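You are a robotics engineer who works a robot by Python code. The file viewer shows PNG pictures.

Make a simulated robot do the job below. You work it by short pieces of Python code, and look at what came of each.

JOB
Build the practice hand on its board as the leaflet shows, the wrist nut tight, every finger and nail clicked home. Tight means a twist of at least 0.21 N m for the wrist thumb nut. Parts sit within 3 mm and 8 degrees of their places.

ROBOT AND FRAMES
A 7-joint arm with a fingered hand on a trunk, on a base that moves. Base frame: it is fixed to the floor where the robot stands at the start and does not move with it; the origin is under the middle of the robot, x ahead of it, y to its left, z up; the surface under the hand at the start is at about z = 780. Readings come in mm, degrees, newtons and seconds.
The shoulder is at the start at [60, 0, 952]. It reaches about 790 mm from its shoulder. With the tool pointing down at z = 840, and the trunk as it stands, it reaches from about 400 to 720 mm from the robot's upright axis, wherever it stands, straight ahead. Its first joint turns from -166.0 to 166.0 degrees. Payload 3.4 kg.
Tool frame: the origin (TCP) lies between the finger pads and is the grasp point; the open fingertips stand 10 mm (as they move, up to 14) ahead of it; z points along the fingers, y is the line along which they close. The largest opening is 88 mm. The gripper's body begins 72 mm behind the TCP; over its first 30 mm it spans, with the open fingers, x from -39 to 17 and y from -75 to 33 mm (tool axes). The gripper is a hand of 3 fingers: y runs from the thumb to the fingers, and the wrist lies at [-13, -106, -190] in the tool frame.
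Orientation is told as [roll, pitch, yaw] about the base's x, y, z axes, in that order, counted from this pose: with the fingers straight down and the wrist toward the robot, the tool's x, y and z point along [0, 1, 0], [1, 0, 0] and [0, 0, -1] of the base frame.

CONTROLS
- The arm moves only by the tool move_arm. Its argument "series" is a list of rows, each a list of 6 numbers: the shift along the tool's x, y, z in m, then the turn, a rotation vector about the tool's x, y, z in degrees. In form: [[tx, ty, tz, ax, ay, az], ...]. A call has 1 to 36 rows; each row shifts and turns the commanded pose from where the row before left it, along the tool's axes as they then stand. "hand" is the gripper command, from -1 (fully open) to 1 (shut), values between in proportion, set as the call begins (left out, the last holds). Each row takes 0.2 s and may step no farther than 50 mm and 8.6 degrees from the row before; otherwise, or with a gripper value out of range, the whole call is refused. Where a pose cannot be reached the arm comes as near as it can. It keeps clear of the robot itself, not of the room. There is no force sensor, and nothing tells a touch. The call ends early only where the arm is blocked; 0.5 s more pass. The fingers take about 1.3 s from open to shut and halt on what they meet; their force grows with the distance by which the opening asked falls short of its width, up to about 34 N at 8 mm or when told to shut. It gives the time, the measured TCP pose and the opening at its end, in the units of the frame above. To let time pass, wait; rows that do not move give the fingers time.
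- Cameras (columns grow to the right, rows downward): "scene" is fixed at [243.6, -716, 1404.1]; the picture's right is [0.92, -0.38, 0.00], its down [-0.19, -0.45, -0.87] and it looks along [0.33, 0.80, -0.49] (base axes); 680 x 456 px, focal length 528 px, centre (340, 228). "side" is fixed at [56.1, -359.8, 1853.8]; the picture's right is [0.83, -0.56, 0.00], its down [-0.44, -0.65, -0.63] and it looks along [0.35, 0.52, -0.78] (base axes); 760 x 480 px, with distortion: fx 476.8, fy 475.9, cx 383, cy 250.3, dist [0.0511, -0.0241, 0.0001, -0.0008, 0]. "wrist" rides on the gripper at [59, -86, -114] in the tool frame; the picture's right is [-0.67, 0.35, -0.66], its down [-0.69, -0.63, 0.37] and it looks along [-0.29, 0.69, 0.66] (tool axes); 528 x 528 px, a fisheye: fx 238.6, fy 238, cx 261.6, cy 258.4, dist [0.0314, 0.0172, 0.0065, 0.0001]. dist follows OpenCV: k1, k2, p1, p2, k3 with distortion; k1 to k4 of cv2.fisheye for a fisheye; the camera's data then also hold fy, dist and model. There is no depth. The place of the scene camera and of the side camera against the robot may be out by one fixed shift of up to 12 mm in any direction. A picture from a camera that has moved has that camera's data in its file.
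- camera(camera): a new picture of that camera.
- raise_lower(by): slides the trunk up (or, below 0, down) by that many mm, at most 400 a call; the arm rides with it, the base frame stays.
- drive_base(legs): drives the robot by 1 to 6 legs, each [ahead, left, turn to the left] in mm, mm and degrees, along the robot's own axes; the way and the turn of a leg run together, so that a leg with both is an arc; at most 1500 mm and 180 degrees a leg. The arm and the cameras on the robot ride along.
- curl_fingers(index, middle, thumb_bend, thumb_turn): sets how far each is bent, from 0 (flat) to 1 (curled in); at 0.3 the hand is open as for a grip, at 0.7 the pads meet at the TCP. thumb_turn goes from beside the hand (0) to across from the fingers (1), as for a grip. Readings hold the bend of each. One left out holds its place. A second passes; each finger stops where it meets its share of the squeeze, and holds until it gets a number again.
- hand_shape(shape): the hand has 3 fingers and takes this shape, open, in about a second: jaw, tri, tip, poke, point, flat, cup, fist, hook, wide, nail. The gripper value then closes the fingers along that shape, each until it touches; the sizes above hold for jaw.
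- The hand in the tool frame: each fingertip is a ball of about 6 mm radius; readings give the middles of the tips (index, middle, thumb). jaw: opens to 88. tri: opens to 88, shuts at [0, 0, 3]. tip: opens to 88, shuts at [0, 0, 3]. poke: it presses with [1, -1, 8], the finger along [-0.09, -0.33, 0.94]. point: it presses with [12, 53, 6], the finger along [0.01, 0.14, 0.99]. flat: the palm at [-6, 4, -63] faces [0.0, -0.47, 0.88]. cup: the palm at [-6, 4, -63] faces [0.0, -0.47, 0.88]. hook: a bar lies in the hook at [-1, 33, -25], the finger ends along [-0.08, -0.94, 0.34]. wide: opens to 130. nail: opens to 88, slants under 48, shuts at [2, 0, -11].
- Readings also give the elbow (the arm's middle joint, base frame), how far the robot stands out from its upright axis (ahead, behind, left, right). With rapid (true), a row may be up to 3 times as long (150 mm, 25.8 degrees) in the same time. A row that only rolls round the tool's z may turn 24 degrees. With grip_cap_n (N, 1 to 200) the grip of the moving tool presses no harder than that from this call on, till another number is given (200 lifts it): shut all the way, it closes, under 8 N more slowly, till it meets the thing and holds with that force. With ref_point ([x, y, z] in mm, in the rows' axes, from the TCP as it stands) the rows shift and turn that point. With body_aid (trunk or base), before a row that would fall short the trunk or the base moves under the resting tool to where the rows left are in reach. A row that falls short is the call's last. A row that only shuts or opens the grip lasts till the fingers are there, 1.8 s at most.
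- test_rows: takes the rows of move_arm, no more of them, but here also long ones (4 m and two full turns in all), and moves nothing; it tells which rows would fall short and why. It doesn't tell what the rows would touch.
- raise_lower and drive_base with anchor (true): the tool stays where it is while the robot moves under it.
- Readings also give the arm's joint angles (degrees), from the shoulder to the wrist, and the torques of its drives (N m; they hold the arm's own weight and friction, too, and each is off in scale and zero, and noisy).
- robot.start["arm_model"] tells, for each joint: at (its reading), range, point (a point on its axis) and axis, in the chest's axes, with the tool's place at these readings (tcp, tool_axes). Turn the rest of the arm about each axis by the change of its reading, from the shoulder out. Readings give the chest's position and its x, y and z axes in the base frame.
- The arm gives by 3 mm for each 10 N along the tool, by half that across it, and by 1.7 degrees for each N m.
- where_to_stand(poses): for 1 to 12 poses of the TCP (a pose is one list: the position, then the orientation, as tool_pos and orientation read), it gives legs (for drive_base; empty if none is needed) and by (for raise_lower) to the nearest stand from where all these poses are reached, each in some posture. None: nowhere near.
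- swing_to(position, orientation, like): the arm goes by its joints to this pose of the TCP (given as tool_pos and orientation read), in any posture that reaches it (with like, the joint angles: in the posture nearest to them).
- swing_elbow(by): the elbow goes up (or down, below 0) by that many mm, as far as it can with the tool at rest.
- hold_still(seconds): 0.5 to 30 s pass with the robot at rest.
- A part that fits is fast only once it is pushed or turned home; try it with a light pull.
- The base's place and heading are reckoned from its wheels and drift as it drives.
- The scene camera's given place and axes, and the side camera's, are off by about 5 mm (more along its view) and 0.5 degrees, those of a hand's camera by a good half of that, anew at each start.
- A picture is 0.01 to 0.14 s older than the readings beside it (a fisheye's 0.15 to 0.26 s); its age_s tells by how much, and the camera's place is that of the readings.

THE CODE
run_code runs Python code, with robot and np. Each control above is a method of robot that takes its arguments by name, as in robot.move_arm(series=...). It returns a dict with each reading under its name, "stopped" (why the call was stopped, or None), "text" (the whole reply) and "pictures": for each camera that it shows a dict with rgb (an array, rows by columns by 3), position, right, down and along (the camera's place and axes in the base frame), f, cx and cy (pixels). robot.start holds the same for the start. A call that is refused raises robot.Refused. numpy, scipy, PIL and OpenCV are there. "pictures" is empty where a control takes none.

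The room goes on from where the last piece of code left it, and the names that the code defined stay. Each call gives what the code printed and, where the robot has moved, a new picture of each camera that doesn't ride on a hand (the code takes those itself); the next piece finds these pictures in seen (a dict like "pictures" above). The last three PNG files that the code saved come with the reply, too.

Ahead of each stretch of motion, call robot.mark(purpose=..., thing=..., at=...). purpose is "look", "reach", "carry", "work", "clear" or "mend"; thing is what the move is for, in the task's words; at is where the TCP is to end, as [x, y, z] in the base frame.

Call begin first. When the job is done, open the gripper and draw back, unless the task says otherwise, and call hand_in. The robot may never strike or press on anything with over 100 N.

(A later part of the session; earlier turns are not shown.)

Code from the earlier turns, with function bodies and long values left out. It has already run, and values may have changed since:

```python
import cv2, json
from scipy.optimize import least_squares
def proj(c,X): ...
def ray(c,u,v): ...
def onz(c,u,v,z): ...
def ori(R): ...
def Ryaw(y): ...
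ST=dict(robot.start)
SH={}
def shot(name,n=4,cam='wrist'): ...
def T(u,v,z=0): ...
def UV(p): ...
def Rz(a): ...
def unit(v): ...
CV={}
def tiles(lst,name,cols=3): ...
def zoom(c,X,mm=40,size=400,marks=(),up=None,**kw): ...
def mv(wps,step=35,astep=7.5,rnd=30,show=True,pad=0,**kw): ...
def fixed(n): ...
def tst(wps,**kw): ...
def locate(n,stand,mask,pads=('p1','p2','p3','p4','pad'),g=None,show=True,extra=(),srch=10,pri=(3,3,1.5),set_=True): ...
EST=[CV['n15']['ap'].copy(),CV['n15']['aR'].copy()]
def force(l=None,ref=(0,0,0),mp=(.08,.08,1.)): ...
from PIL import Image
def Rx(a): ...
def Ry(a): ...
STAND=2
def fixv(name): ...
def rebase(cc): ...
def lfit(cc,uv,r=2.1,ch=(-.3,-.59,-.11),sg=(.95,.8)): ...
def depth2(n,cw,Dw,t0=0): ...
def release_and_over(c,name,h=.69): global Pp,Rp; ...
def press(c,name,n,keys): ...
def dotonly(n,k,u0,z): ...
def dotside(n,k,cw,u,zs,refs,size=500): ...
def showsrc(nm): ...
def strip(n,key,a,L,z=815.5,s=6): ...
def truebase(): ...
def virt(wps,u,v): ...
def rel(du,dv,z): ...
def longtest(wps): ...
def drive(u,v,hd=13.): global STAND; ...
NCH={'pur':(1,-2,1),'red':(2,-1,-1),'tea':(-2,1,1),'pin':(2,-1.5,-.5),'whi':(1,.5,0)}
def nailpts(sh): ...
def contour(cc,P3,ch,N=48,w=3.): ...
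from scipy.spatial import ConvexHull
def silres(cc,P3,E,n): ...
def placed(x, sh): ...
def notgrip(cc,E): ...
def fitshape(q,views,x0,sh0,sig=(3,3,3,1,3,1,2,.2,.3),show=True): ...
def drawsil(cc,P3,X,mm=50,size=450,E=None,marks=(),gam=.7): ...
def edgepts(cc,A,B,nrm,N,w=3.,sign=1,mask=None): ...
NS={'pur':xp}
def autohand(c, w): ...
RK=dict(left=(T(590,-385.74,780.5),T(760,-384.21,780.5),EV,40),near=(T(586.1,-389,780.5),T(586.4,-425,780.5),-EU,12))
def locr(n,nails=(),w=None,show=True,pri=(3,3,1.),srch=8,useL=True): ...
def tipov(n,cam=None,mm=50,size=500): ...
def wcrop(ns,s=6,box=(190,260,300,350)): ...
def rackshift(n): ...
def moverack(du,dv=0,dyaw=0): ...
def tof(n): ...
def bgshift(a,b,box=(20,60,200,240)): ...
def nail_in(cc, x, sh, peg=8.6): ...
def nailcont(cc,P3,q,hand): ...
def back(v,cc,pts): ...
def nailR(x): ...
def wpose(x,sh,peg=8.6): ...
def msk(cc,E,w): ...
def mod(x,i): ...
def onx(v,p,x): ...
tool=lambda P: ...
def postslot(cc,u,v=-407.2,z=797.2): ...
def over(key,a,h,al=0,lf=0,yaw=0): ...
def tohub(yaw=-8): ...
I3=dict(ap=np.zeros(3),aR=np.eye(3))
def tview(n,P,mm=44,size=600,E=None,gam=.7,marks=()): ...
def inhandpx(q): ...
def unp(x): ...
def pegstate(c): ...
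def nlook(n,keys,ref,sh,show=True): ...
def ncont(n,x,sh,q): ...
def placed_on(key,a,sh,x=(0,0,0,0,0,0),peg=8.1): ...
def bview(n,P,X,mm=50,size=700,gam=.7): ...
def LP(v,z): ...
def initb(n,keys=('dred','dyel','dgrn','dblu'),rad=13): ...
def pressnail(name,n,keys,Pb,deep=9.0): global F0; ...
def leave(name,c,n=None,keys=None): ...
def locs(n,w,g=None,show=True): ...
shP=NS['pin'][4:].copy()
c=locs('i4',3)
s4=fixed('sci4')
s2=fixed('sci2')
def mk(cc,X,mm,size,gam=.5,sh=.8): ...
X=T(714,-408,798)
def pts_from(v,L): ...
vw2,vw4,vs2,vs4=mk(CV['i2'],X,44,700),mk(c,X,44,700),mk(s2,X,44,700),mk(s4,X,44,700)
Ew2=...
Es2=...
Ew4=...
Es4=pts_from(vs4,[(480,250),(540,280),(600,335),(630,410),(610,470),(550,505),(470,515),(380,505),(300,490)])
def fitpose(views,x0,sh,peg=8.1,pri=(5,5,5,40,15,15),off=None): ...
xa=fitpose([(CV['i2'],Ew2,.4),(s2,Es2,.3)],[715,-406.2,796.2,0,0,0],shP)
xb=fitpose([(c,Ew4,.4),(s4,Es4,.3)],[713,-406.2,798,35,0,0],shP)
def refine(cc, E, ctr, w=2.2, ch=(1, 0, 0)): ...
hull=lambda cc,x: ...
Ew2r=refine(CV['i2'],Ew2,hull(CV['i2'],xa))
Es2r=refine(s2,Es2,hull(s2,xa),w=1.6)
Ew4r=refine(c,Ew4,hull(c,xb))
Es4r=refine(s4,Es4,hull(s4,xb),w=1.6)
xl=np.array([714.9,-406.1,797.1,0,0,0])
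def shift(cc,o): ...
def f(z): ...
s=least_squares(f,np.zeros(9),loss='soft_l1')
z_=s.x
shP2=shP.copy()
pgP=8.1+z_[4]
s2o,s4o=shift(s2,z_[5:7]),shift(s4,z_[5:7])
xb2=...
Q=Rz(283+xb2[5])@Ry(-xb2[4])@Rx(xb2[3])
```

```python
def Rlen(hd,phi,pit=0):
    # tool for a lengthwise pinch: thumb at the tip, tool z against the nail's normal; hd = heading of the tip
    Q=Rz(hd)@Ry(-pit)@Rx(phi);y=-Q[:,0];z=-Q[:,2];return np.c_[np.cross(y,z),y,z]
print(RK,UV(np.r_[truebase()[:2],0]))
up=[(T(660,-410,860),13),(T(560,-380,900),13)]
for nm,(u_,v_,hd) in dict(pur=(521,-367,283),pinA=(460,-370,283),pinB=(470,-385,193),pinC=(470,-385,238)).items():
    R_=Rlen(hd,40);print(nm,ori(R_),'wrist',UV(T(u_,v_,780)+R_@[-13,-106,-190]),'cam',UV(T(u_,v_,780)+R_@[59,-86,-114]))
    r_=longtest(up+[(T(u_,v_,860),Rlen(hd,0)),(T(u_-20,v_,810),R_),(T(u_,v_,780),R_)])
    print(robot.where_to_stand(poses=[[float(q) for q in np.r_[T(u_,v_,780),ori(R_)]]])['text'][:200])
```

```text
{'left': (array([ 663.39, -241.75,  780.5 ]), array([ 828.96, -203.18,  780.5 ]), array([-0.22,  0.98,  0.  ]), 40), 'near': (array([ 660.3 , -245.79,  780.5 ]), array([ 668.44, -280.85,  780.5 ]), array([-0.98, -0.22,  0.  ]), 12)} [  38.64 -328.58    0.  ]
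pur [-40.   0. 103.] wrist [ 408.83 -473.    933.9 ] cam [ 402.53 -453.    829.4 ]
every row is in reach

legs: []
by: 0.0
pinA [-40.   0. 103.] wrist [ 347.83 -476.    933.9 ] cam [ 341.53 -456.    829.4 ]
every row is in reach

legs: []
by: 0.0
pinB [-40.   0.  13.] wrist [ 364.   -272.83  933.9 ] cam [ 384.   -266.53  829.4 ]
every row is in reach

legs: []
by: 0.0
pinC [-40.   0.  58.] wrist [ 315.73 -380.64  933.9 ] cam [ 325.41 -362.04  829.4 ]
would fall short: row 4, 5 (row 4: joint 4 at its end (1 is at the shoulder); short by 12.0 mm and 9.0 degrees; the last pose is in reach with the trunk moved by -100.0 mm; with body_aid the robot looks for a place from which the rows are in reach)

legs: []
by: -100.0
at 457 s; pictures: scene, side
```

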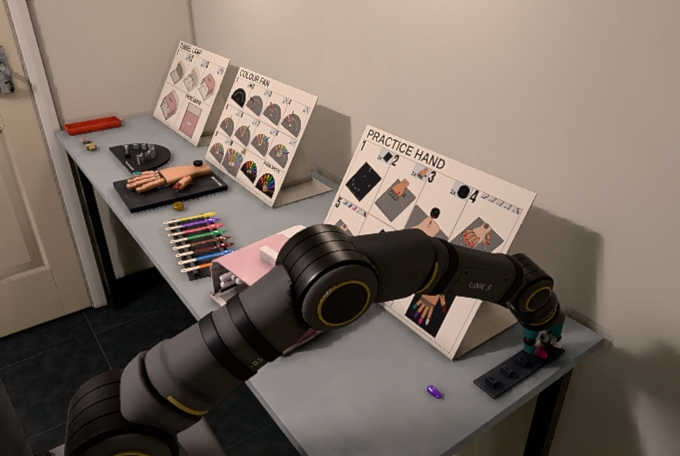

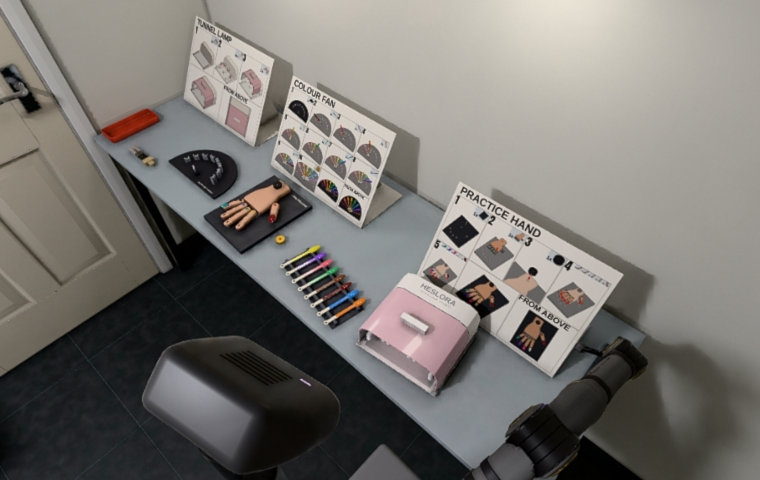

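```python
rebase(c);P0=EST[0].copy();Q0=EST[1].copy()
NH=Q0.T@(T(*xb2[:3])-P0);print('root in hand',NH)
RB=Ryaw(-77);tgt=T(455,-375,812)-RB@NH
robot.mark(purpose='mend',thing='pink nail',at=[float(v) for v in tgt+[0,0,-25]])
mv([(P0+T(-1,0,14),Q0)],step=4)
shot('i5',8)
assert ST['width']>1.2
wp=[(P0+T(-15,0,40),Q0),(T(620,-408,850),0),(T(500,-385,840),-62),(tgt,RB)]
t_=tst(wp,step=40,astep=8.2,rnd=25);assert t_['text'].startswith('every')
mv(wp,step=40,astep=8.2,rnd=25,pad=2)
shot('i6',16);shot('sci6',30,'scene');shot('sdi6',20,'side')
c=locate('i6',STAND,autohand(SH['i6'],3),pads=(),pri=(4,4,1.5),srch=10,set_=False)
Pn=nail_in(I3,list(NH)+[61,0,0],shP2,peg=pgP)
tiles([tview(m,Pn,mm=44,size=600) for m in ['i4','i5','i6']],'/tmp/a.png',3)
Pw=c['ap']+Pn@c['aR'].T
tiles([drawsil(fixed(n),Pw,Pw.mean(0),60,700,gam=.7) for n in('sci6','sdi6')],'/tmp/b.png',2)
```

```text
root in hand [ 3.45 -2.45 -4.56]
t 458.4 pos [791.9, -236.0, 809.2] ori [0.1, -0.4, 12.6] w 1.4 stop None 
  q [14.7, 49.6, 8.4, 65.0, 2.0, 29.0, -13.4] base [117.5, -302.8, 12.1] trunk [-425.0, 165.0]
13 every row is in reach
fingertips at the last pose, as now bent (base frame): [[534.0, -267.0, 818.0], [522.0, -260.0, 850.0], [530.0, -254.0, 820.0]]
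t 461.7 pos [528.6, -264.0, 808.1] ori [-0.3, 0.0, -77.1] w 1.7 stop None 
  q [-54.8, 22.4, -49.3, 119.8, -25.4, 52.6, 113.0] base [117.5, -302.8, 12.1] trunk [-425.0, 165.0]
i6 n 0 [] med nan d [0. 0. 0. 0. 0. 0.] sd [4.  4.  1.5] 
  at [ 522.64 -269.57  808.45] [ -0.27  -0.02 -76.84] vs est [-2.25 -3.37  1.01]
at 462 s; pictures: scene, side, a.png, b.png
```

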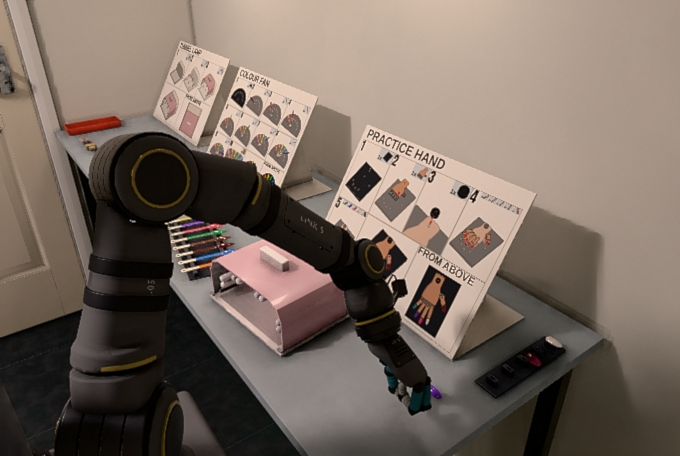

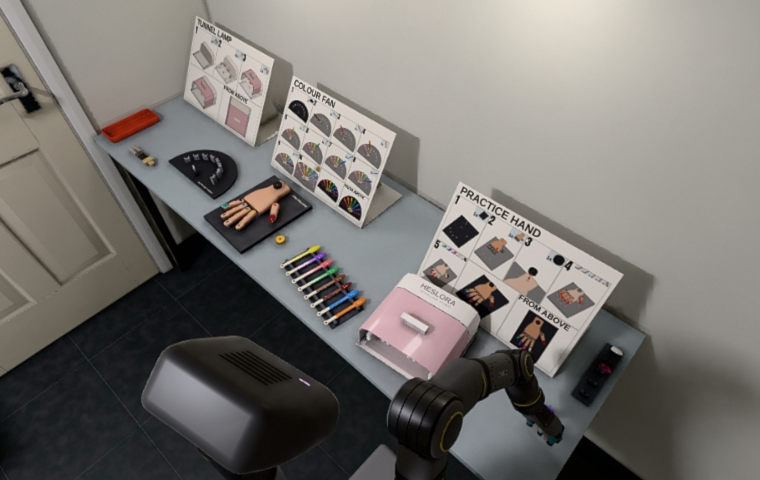

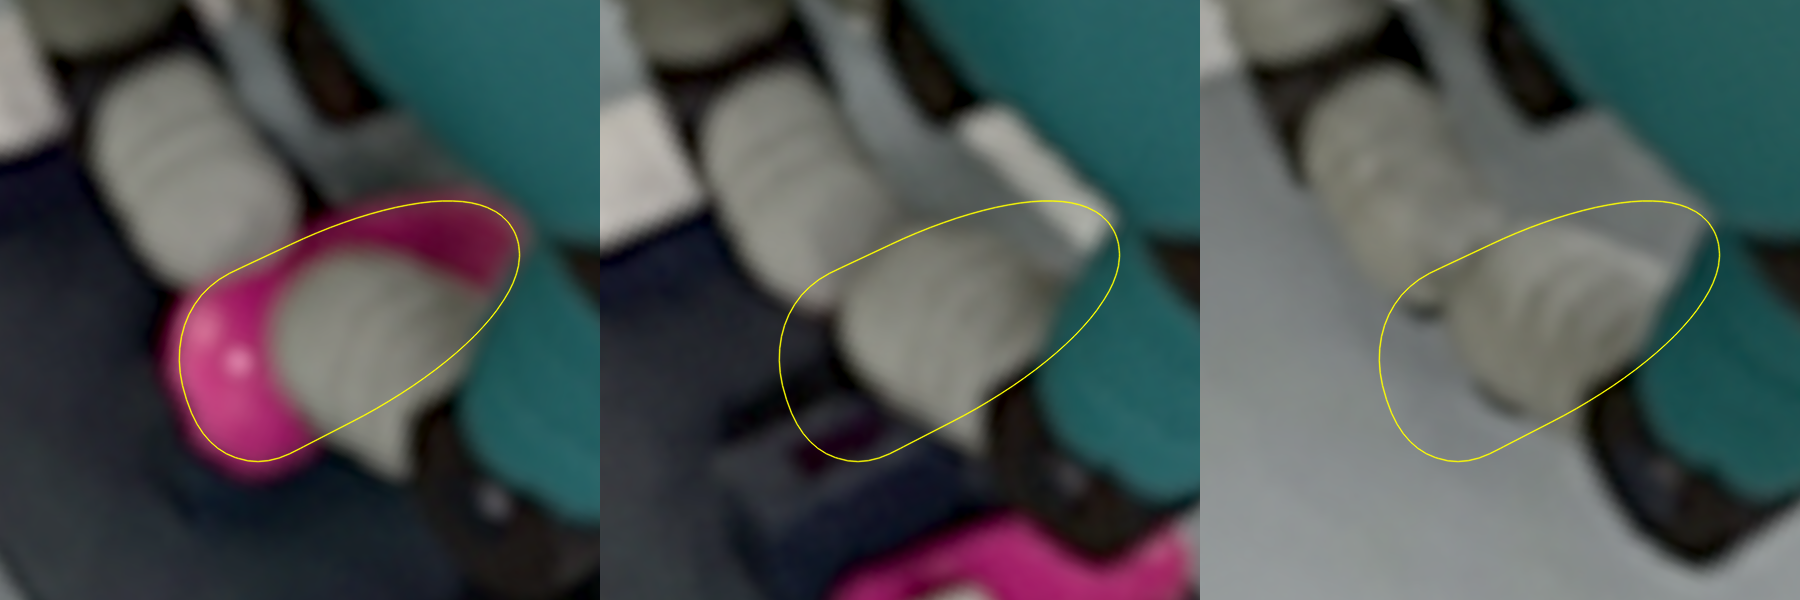

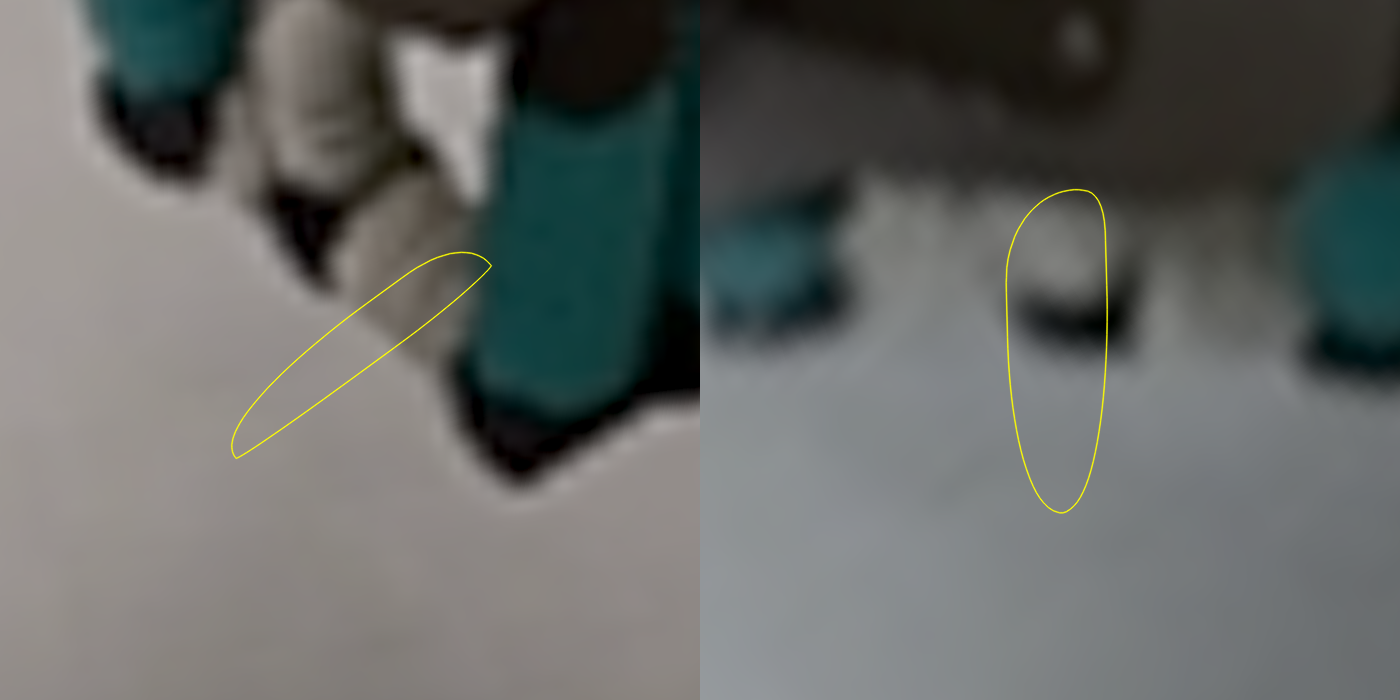

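```python
c5=locs('i5',2);s6=fixed('sci6');d6=fixed('sdi6');X=T(697,-410,790)
tiles([zoom(c5,X,60,750,gam=.6,sharp=.8)['im'],zoom(s6,X,60,750,gam=.6)['im'],zoom(d6,X,60,750,gam=.6)['im'],zoom(c,X,100,750,gam=.6)['im']],'/tmp/a.png',2)
Image.fromarray(cv2.resize(SH['i6']['rgb'],None,fx=2,fy=2,interpolation=cv2.INTER_CUBIC)).save('/tmp/b.png')
```

```text
i5 d [-0.49  1.15 -2.01 -0.01 -0.04 -0.06] res [[-0.03, 0.01], [0.04, -0.01], [0.09, 0.05]] 
  at uv [ 712.15 -409.95  807.91] [ 0.08 -0.46 12.88]
at 462 s; pictures: a.png, b.png
```

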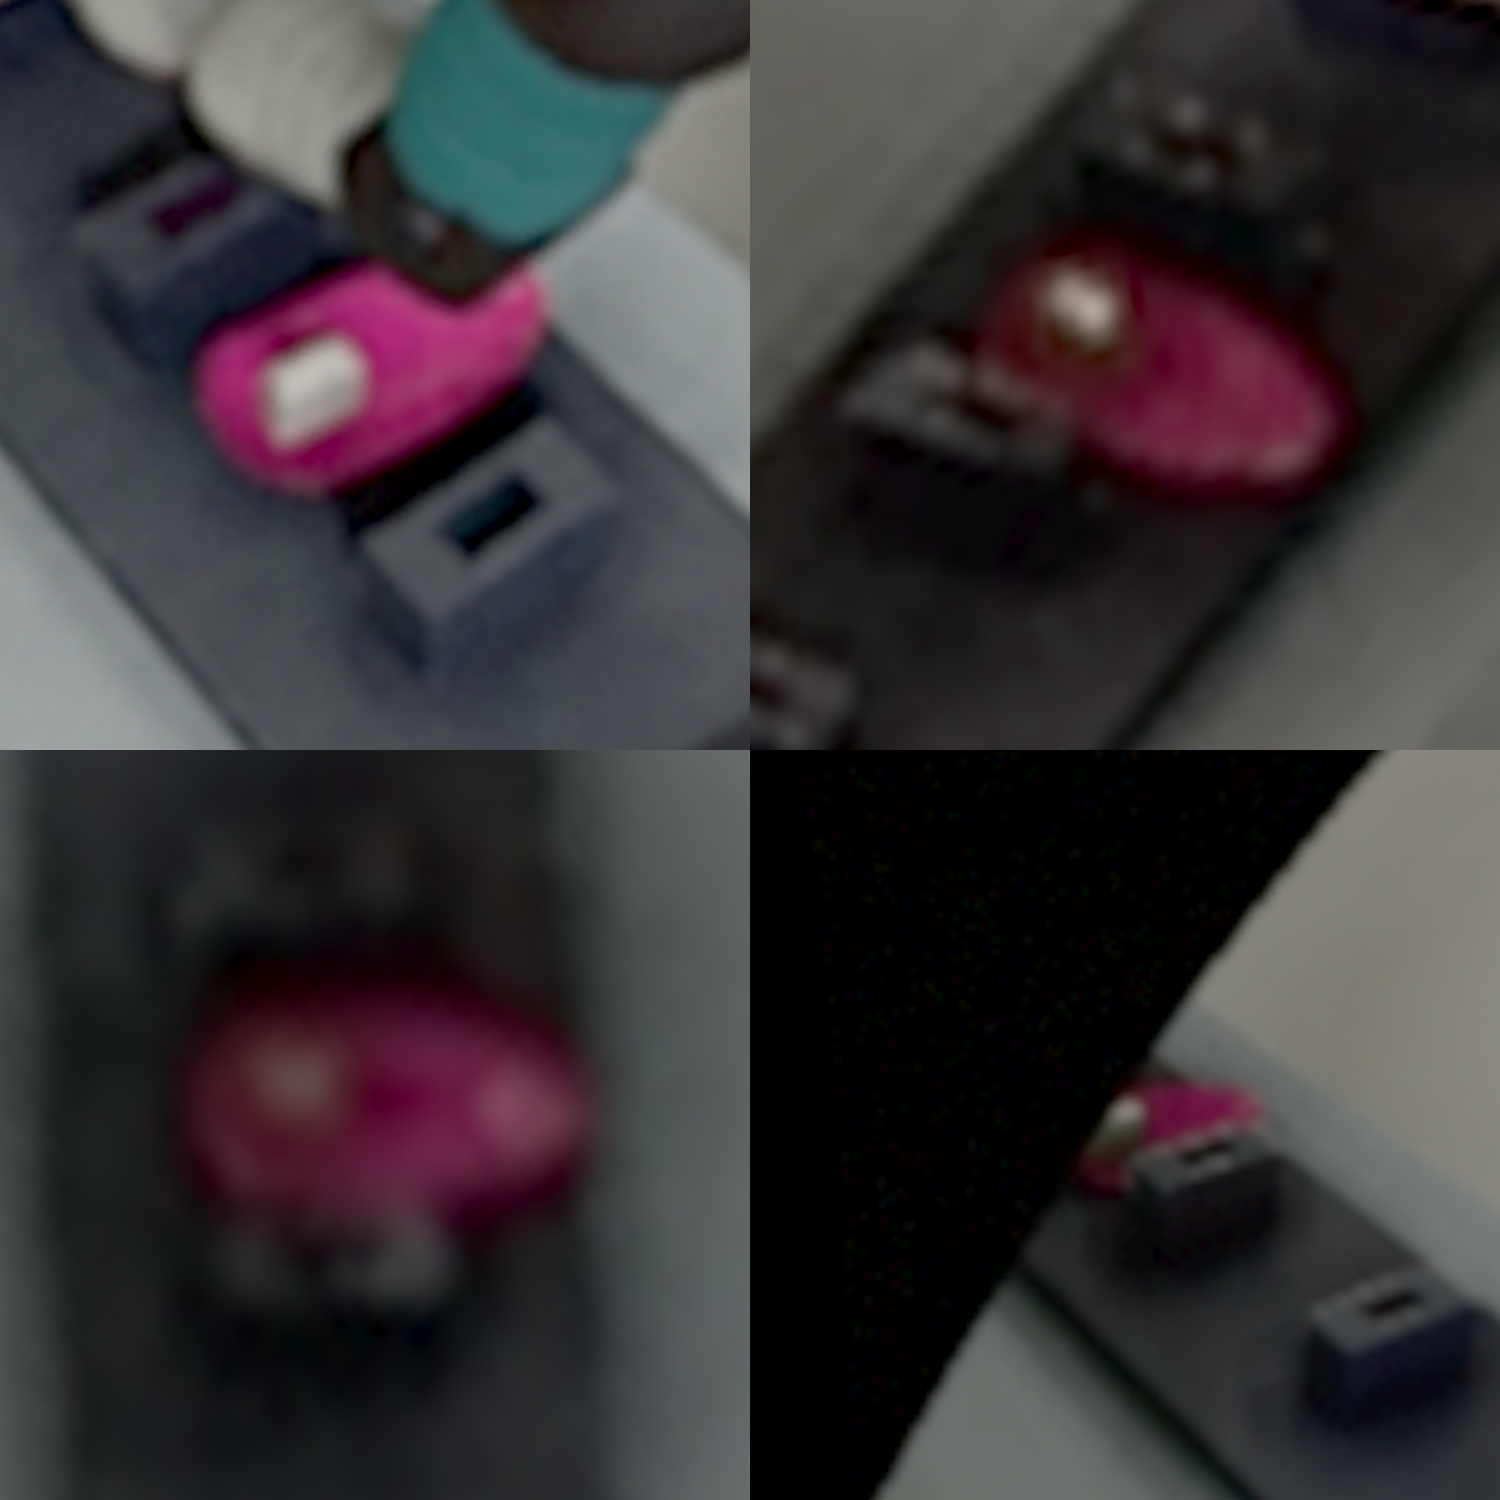

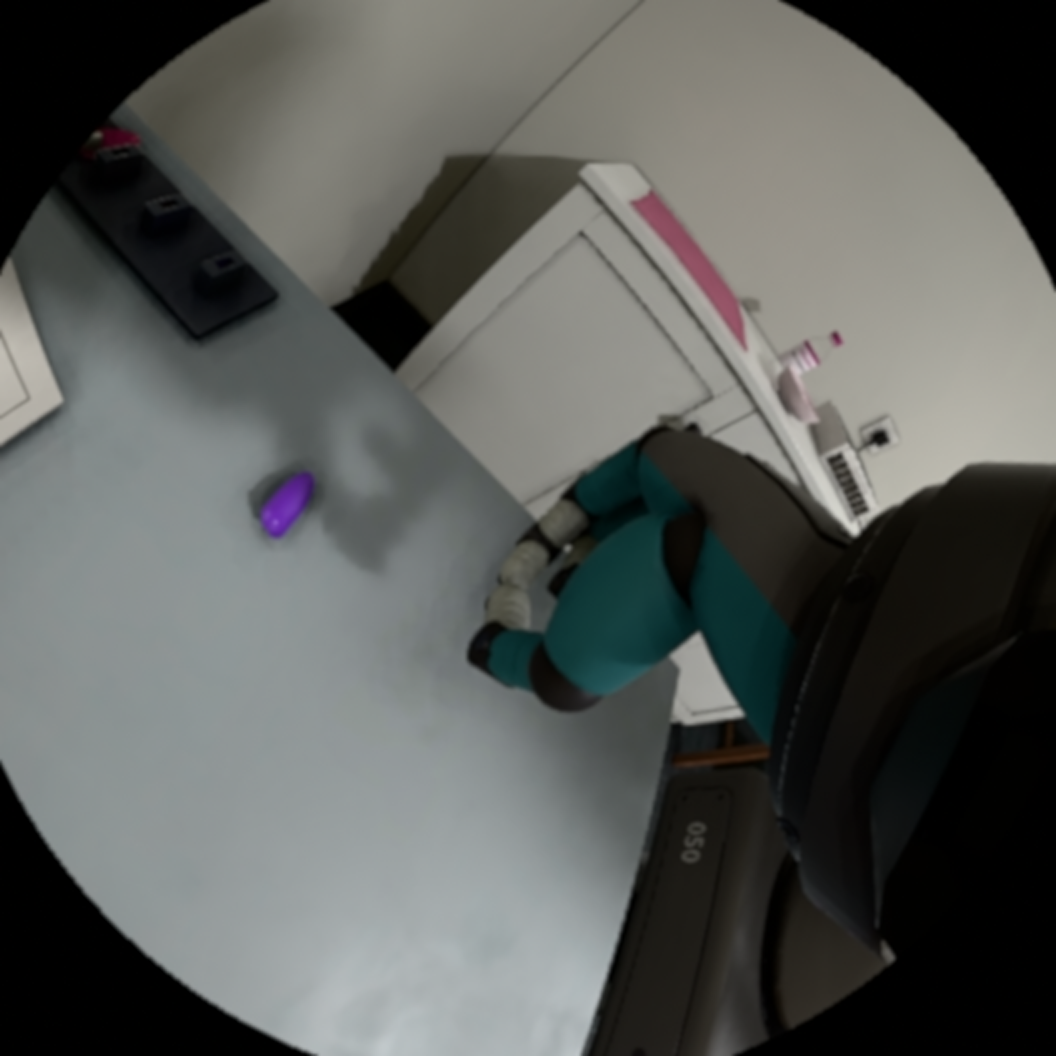

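```python
c=locs('i6',2);c5=CV['i5']
v5=zoom(c5,T(697,-408,790),40,900,gam=.8,sharp=1.0);v6=zoom(c,T(604,-405,788),60,900,gam=.6,sharp=1.0)
Xp=T(521,-366,785)
vp=zoom(c,Xp,45,900,gam=.8,sharp=.8);vh=zoom(CV['h1'],Xp,45,900,gam=.8,sharp=.8)
tiles([v5['im'],v6['im'],vp['im'],vh['im']],'/tmp/a.png',2)
```

```text
i6 d [ 0.54  9.84 12.66  0.04 -0.2  -0.19] res [[0.01, 1.2], [-1.45, 0.13], [-2.96, 0.09]] 
  at uv [ 451.34 -370.76  821.11] [ -0.06  -0.03 -77.03]
at 462 s; pictures: a.png
```

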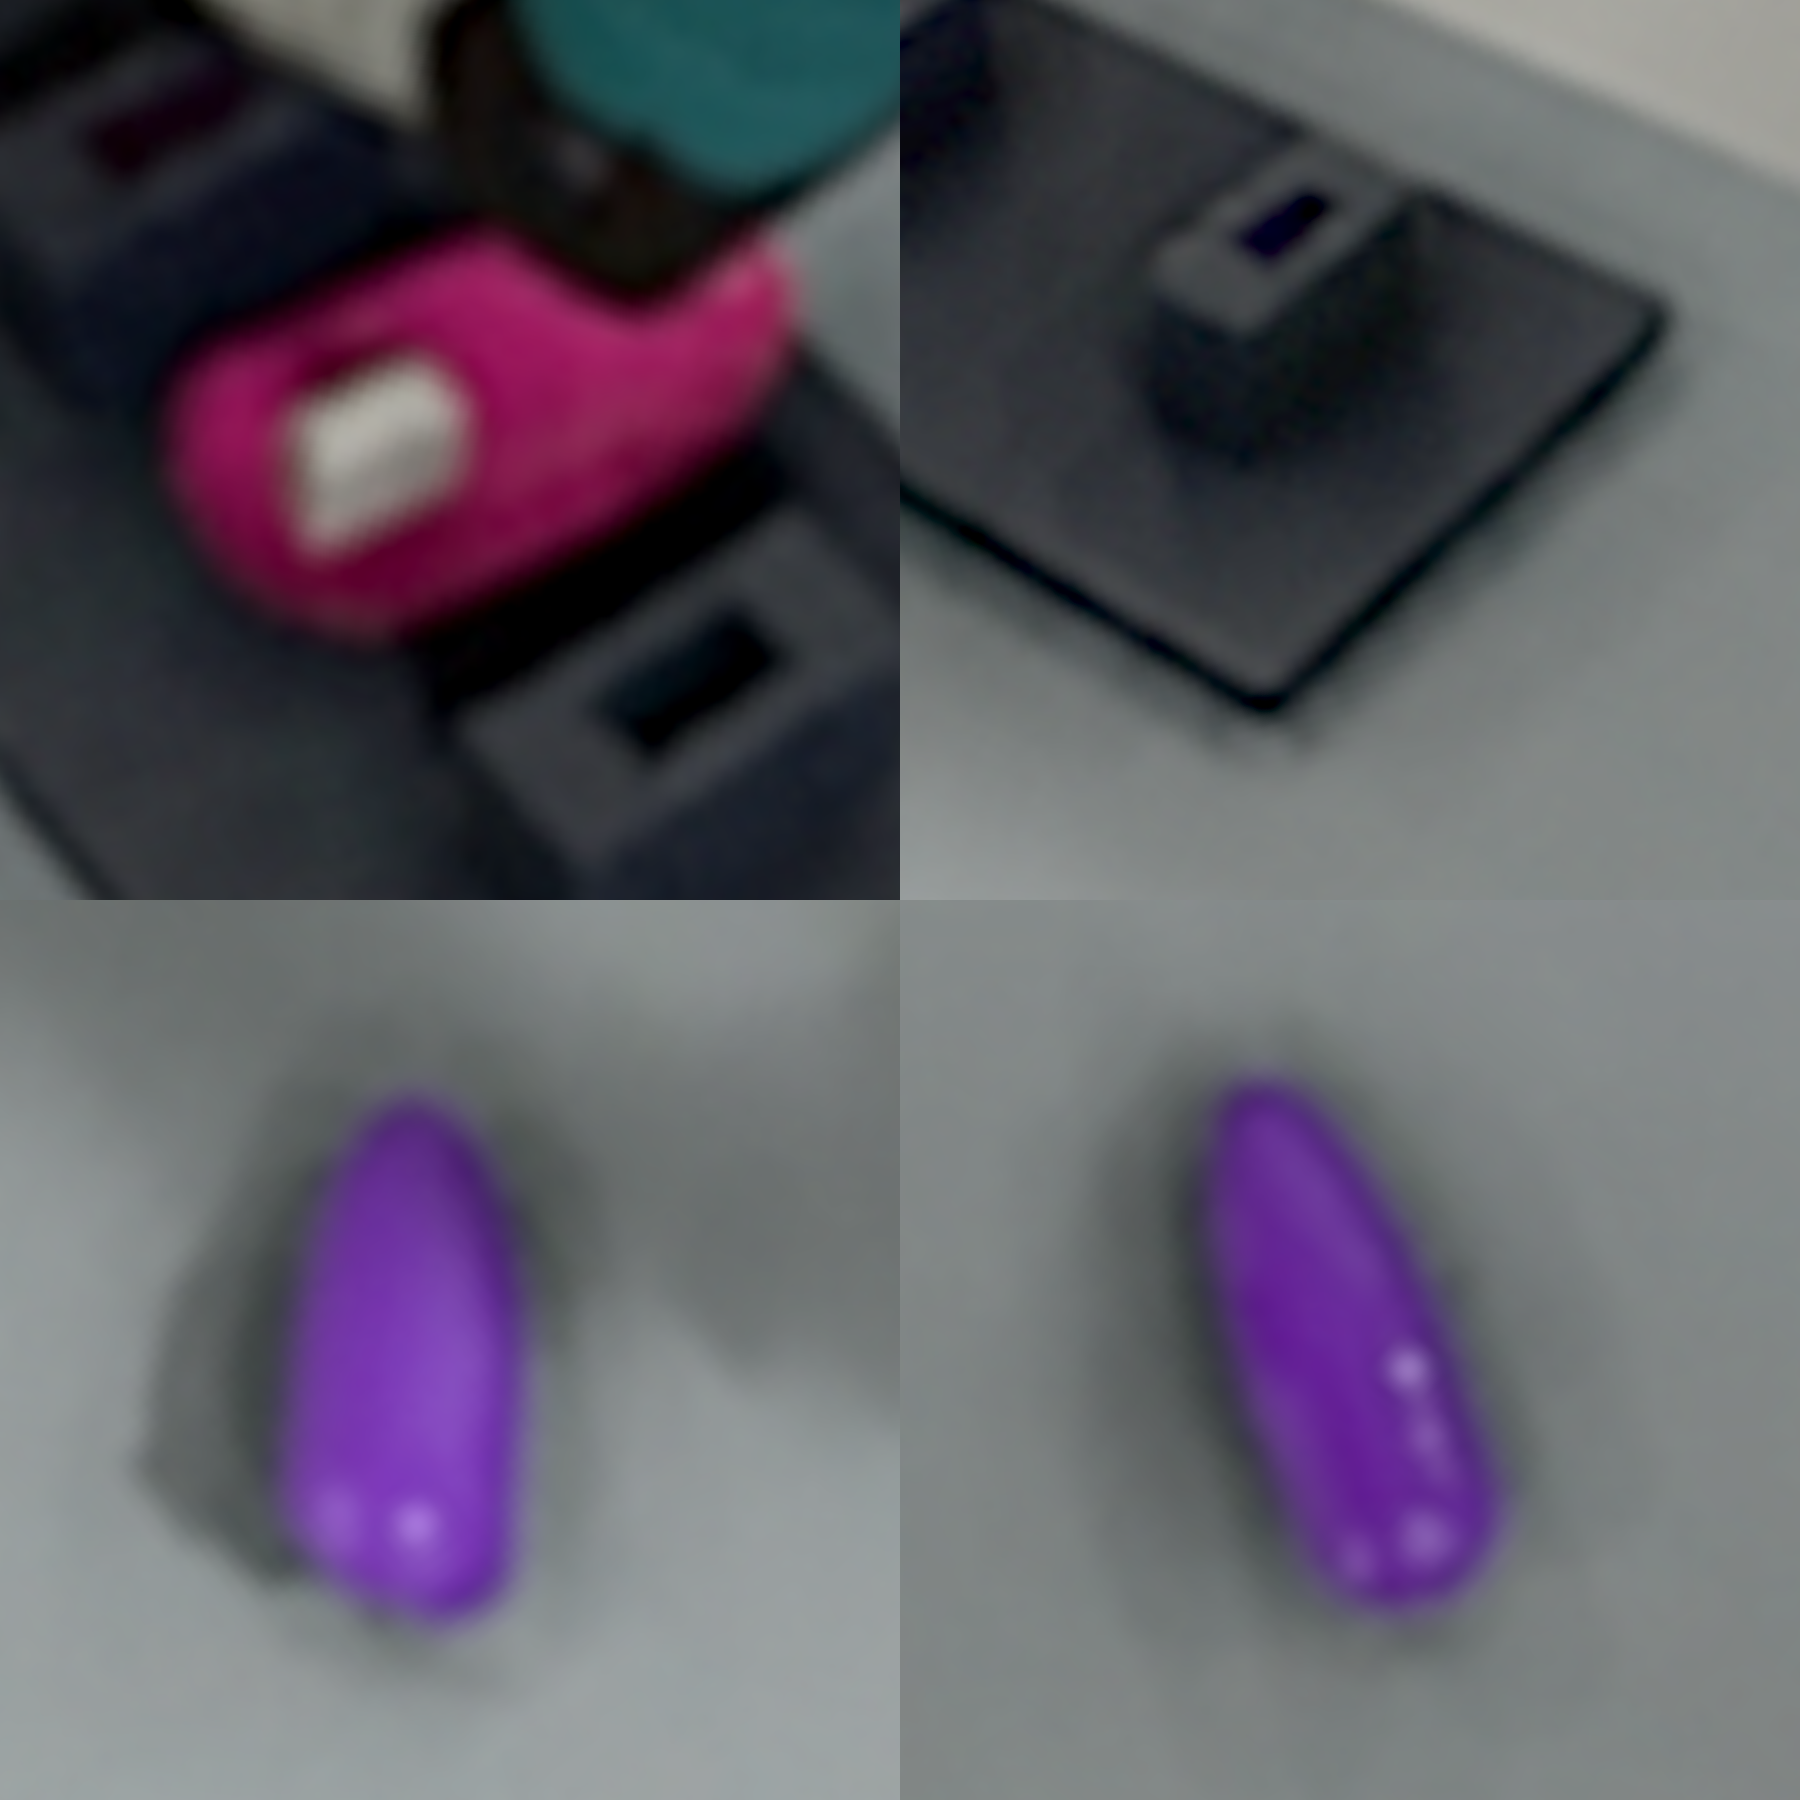

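```python
c=locr('i6',[],w=2)
print(UV(onz(c,*pts_from(v6,[(387,228)])[0],797.2)),[UV(onz(c,*q,780.5)) for q in pts_from(v6,[(368,716),(772,330)])])
P_=[pts_from(v6,[q])[0] for q in [(368,690),(345,335),(345,460)]]
def hgt(cc,q,X):  # height at which the pixel's ray passes over X
    o,d=ray(cc,*q);t=((X-o)[:2]@d[:2])/(d[:2]@d[:2]);return (o+t*d)[2]
Xc=onz(c,*pts_from(v6,[(368,716)])[0],780.5);print('base top',hgt(c,P_[0],Xc));Xq=onz(c,*P_[1],797.2);print('post corner',UV(Xq),'foot',hgt(c,P_[2],Xq))
shU=NS['pur'][4:].copy();shU[:4]+=[-.3,-.3,-.6,-.3]
def autoE(cc,P,ch,w=2.5,N=40):
    uv=proj(cc,P);E,nn,ct=contour(cc,P,ch,N=N,w=w);return E[ct>.4*np.median(ct)]
xu=np.array([521.3,-361.5,784.5,40,-3,0]);VU=[(CV['i6'],.35),(CV['h1'],.35),(shift(fixed('sci2'),z_[5:7]),.3),(fixed('sdC0'),.4)]
for it in range(3):
    vs=[(cc,autoE(cc,wpose(xu,shU,8.0),NCH['pur'],w=3 if cc.get('model')=='fisheye' else 2.2),w) for cc,w in VU]
    def f(z):
        sh=shU.copy();sh[:3]+=z[6:9];P=wpose(z[:6],sh,8.0);o=[(0,0),z[9:11],z[11:13],z[13:15]]
        return np.r_[np.concatenate([silres(shift(cc,o_),P,E,None)/w for (cc,E,w),o_ in zip(vs,o)]),z[6:9]/[1,.7,.7],z[9:15]/[.7,.7,.5,.5,.5,.5],(P[:,2].min()-780.5)/.4]
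    s=least_squares(f,np.r_[xu,np.zeros(9)],loss='soft_l1');xu=s.x[:6]
print(s.x,np.sqrt(np.diag(np.linalg.inv(s.jac.T@s.jac)))[:9]);shU2=shU.copy();shU2[:3]+=s.x[6:9]
Q=Rz(283+xu[5])@Ry(-xu[4])@Rx(xu[3]);print('base end',UV(T(*xu[:3])+Q@[-8,0,0]),'tip',UV(T(*xu[:3])+Q@[shU2[0]-8,0,0]),'peg len if on table',[(xu[2]-780.5+(Q@[dx,-1.1,0])[2])/Q[2,2] for dx in(-3,3)])
tiles([drawsil(cc,wpose(xu,shU2,8.0),Xp,45,500,E=E) for cc,E,w in vs],'/tmp/a.png',4)
```

```text
i6 d [ 1.06  4.55 -0.11  0.04 -0.3  -0.7 ] sd [0.89 0.77 0.98] {'left': (20, 0.9), 'near': (12, 0.7)} 
  at uv [ 450.66 -376.04  808.35] [  0.04  -0.05 -77.55]
[ 604.51 -407.22  797.2 ] [array([ 590.15, -386.67,  780.5 ]), array([ 589.76, -429.81,  780.5 ])]
base top 782.8317338544016
post corner [ 600.48 -398.04  797.2 ] foot 786.8134488055532
[ 521.08 -360.26  783.7    30.39   -3.64    5.09    0.14   -0.28   -0.43    0.7     0.67    0.35   -0.54    0.42   -0.18] [0.09 0.23 0.43 2.35 0.78 0.31 0.2  0.08 0.67]
base end [ 520.38 -352.31  784.21] tip [ 522.77 -379.17  782.49] peg len if on table [np.float64(3.295532438256322), np.float64(2.8528265444348233)]
at 462 s; pictures: a.png
```

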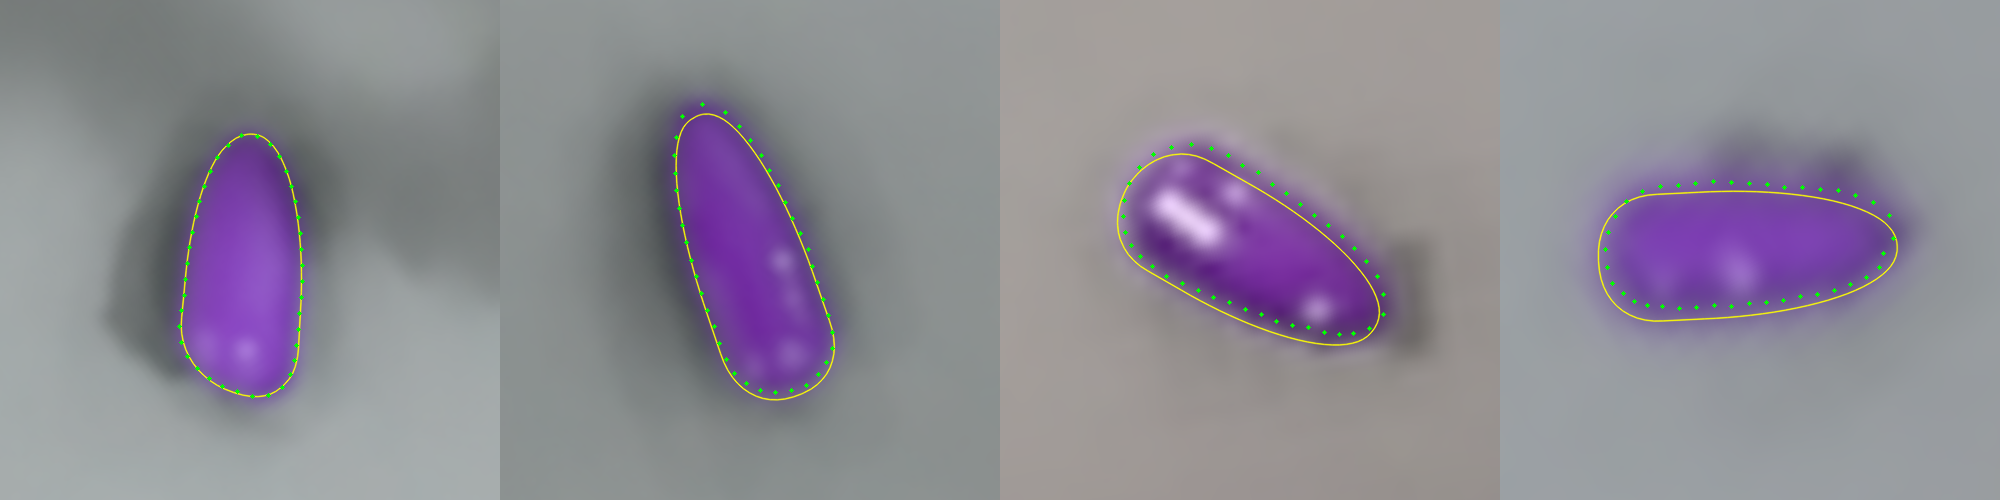

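```python
rebase(c)
MT=np.array([2.3,-.5,-11.2])
def lenpose(x,sh,peg,phih,hM,pit=None,zs=780.5):
    Q=Rz(283+x[5])@Ry(-x[4])@Rx(x[3]);mid=T(*x[:3])+Q@[sh[0]/2-peg,0,0];n=Q[:,2]*np.sign(Q[2,2]);M=mid+n*(zs+hM-mid[2])/n[2]
    R=Rlen(283+x[5],phih,x[4] if pit is None else pit);return M-R@MT,R
pU,RU=lenpose(xu,shU2,8.0,25,6.2,pit=-3);print(UV(pU),ori(RU))
robot.mark(purpose='reach',thing='purple nail',at=[float(v) for v in pU])
wp=[(T(470,-376,850),-40),(T(500,-370,850),Rlen(225,8)),(pU+[0,0,45],Rlen(280,22,-3)),(pU+[0,0,17],RU)]
t_=tst(wp,step=40,astep=8.3,rnd=15)
rp=Rlen(283,0);pP=T(604.8,-411.5,792)
longtest(wp+[(pU+[0,0,35],RU),(pP+[0,0,25],rp),(pP,rp)])
longtest(wp+[(pU+[0,0,35],RU),(pP+[0,0,45],rp),(T(697,-412,830),rp),(T(697,-412,780),rp)])
```

```text
[ 526.33 -364.55  777.56] [-25.    -3.   108.09]
24 every row is in reach
fingertips at the last pose, as now bent (base frame): [[592.0, -232.0, 802.0], [592.0, -243.0, 834.0], [597.0, -244.0, 804.0]]
every row is in reach

would fall short: row 7, 8 (row 7: the arm is stretched; short by 76.0 mm and 0.0 degrees; no clear posture reaches the last pose from here; it does with the base 200.0 mm ahead and 0.0 to the left; with body_aid the robot looks for a place from which the rows are in reach)
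at 462 s; pictures: scene, side
```

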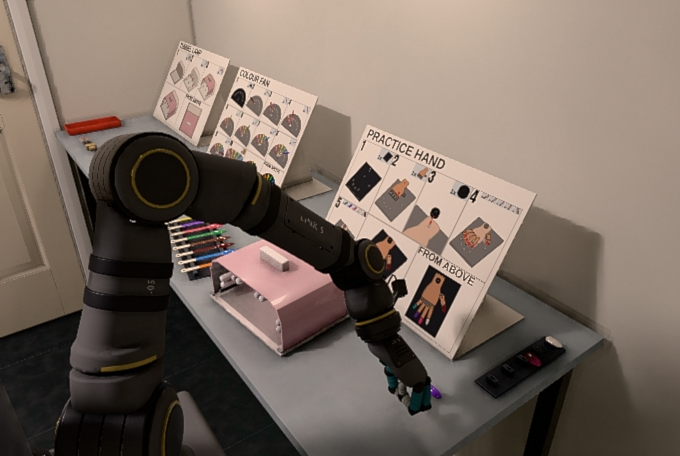

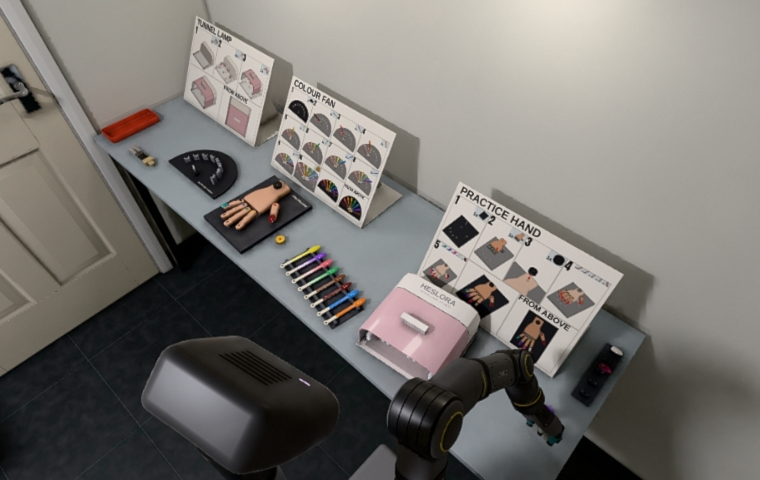

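```python
mv(wp,step=40,astep=8.3,rnd=15,pad=2,hand=.25,grip_cap_n=30);F0=force()[0]
shot('j0',20);shot('scj0',20,'scene');shot('sdj0',20,'side');print(ST['fingertips'])
c=locate('j0',STAND,autohand(SH['j0'],33),pads=(),pri=(4,4,1.5),srch=10,set_=False)
Image.fromarray(cv2.resize(SH['j0']['rgb'],None,fx=2,fy=2,interpolation=cv2.INTER_CUBIC)).save('/tmp/b.png')
PU=wpose(xu,shU2,8.0);tips=[c['ap']+c['aR']@np.array(ST['fingertips'][i]) for i in(0,2)]
tiles([drawsil(k_,PU,Xp+[0,0,6],70,600,marks=tips) for k_ in(c,fixed('scj0'),fixed('sdj0'))],'/tmp/a.png',3)
```

```text
t 467.3 pos [599.6, -234.3, 793.7] ori [-25.1, -3.1, 108.3] w 32.1 stop None 
  q [-100.4, -72.4, -99.0, 104.9, -31.8, 50.1, -102.4] base [117.5, -302.8, 12.1] trunk [-425.0, 165.0]
[[1.3, 21.6, -10.5], [-6.8, -2.2, -40.0], [1.6, -22.5, -12.3]]
j0 n 0 [] med nan d [ 0.  0.  0. -0.  0. -0.] sd [4.  4.  1.5] 
  at [ 594.07 -240.73  794.22] [-25.04  -3.16 108.66] vs est [-0.78 -3.92 -0.34]
at 467 s; pictures: scene, side, b.png, a.png
```

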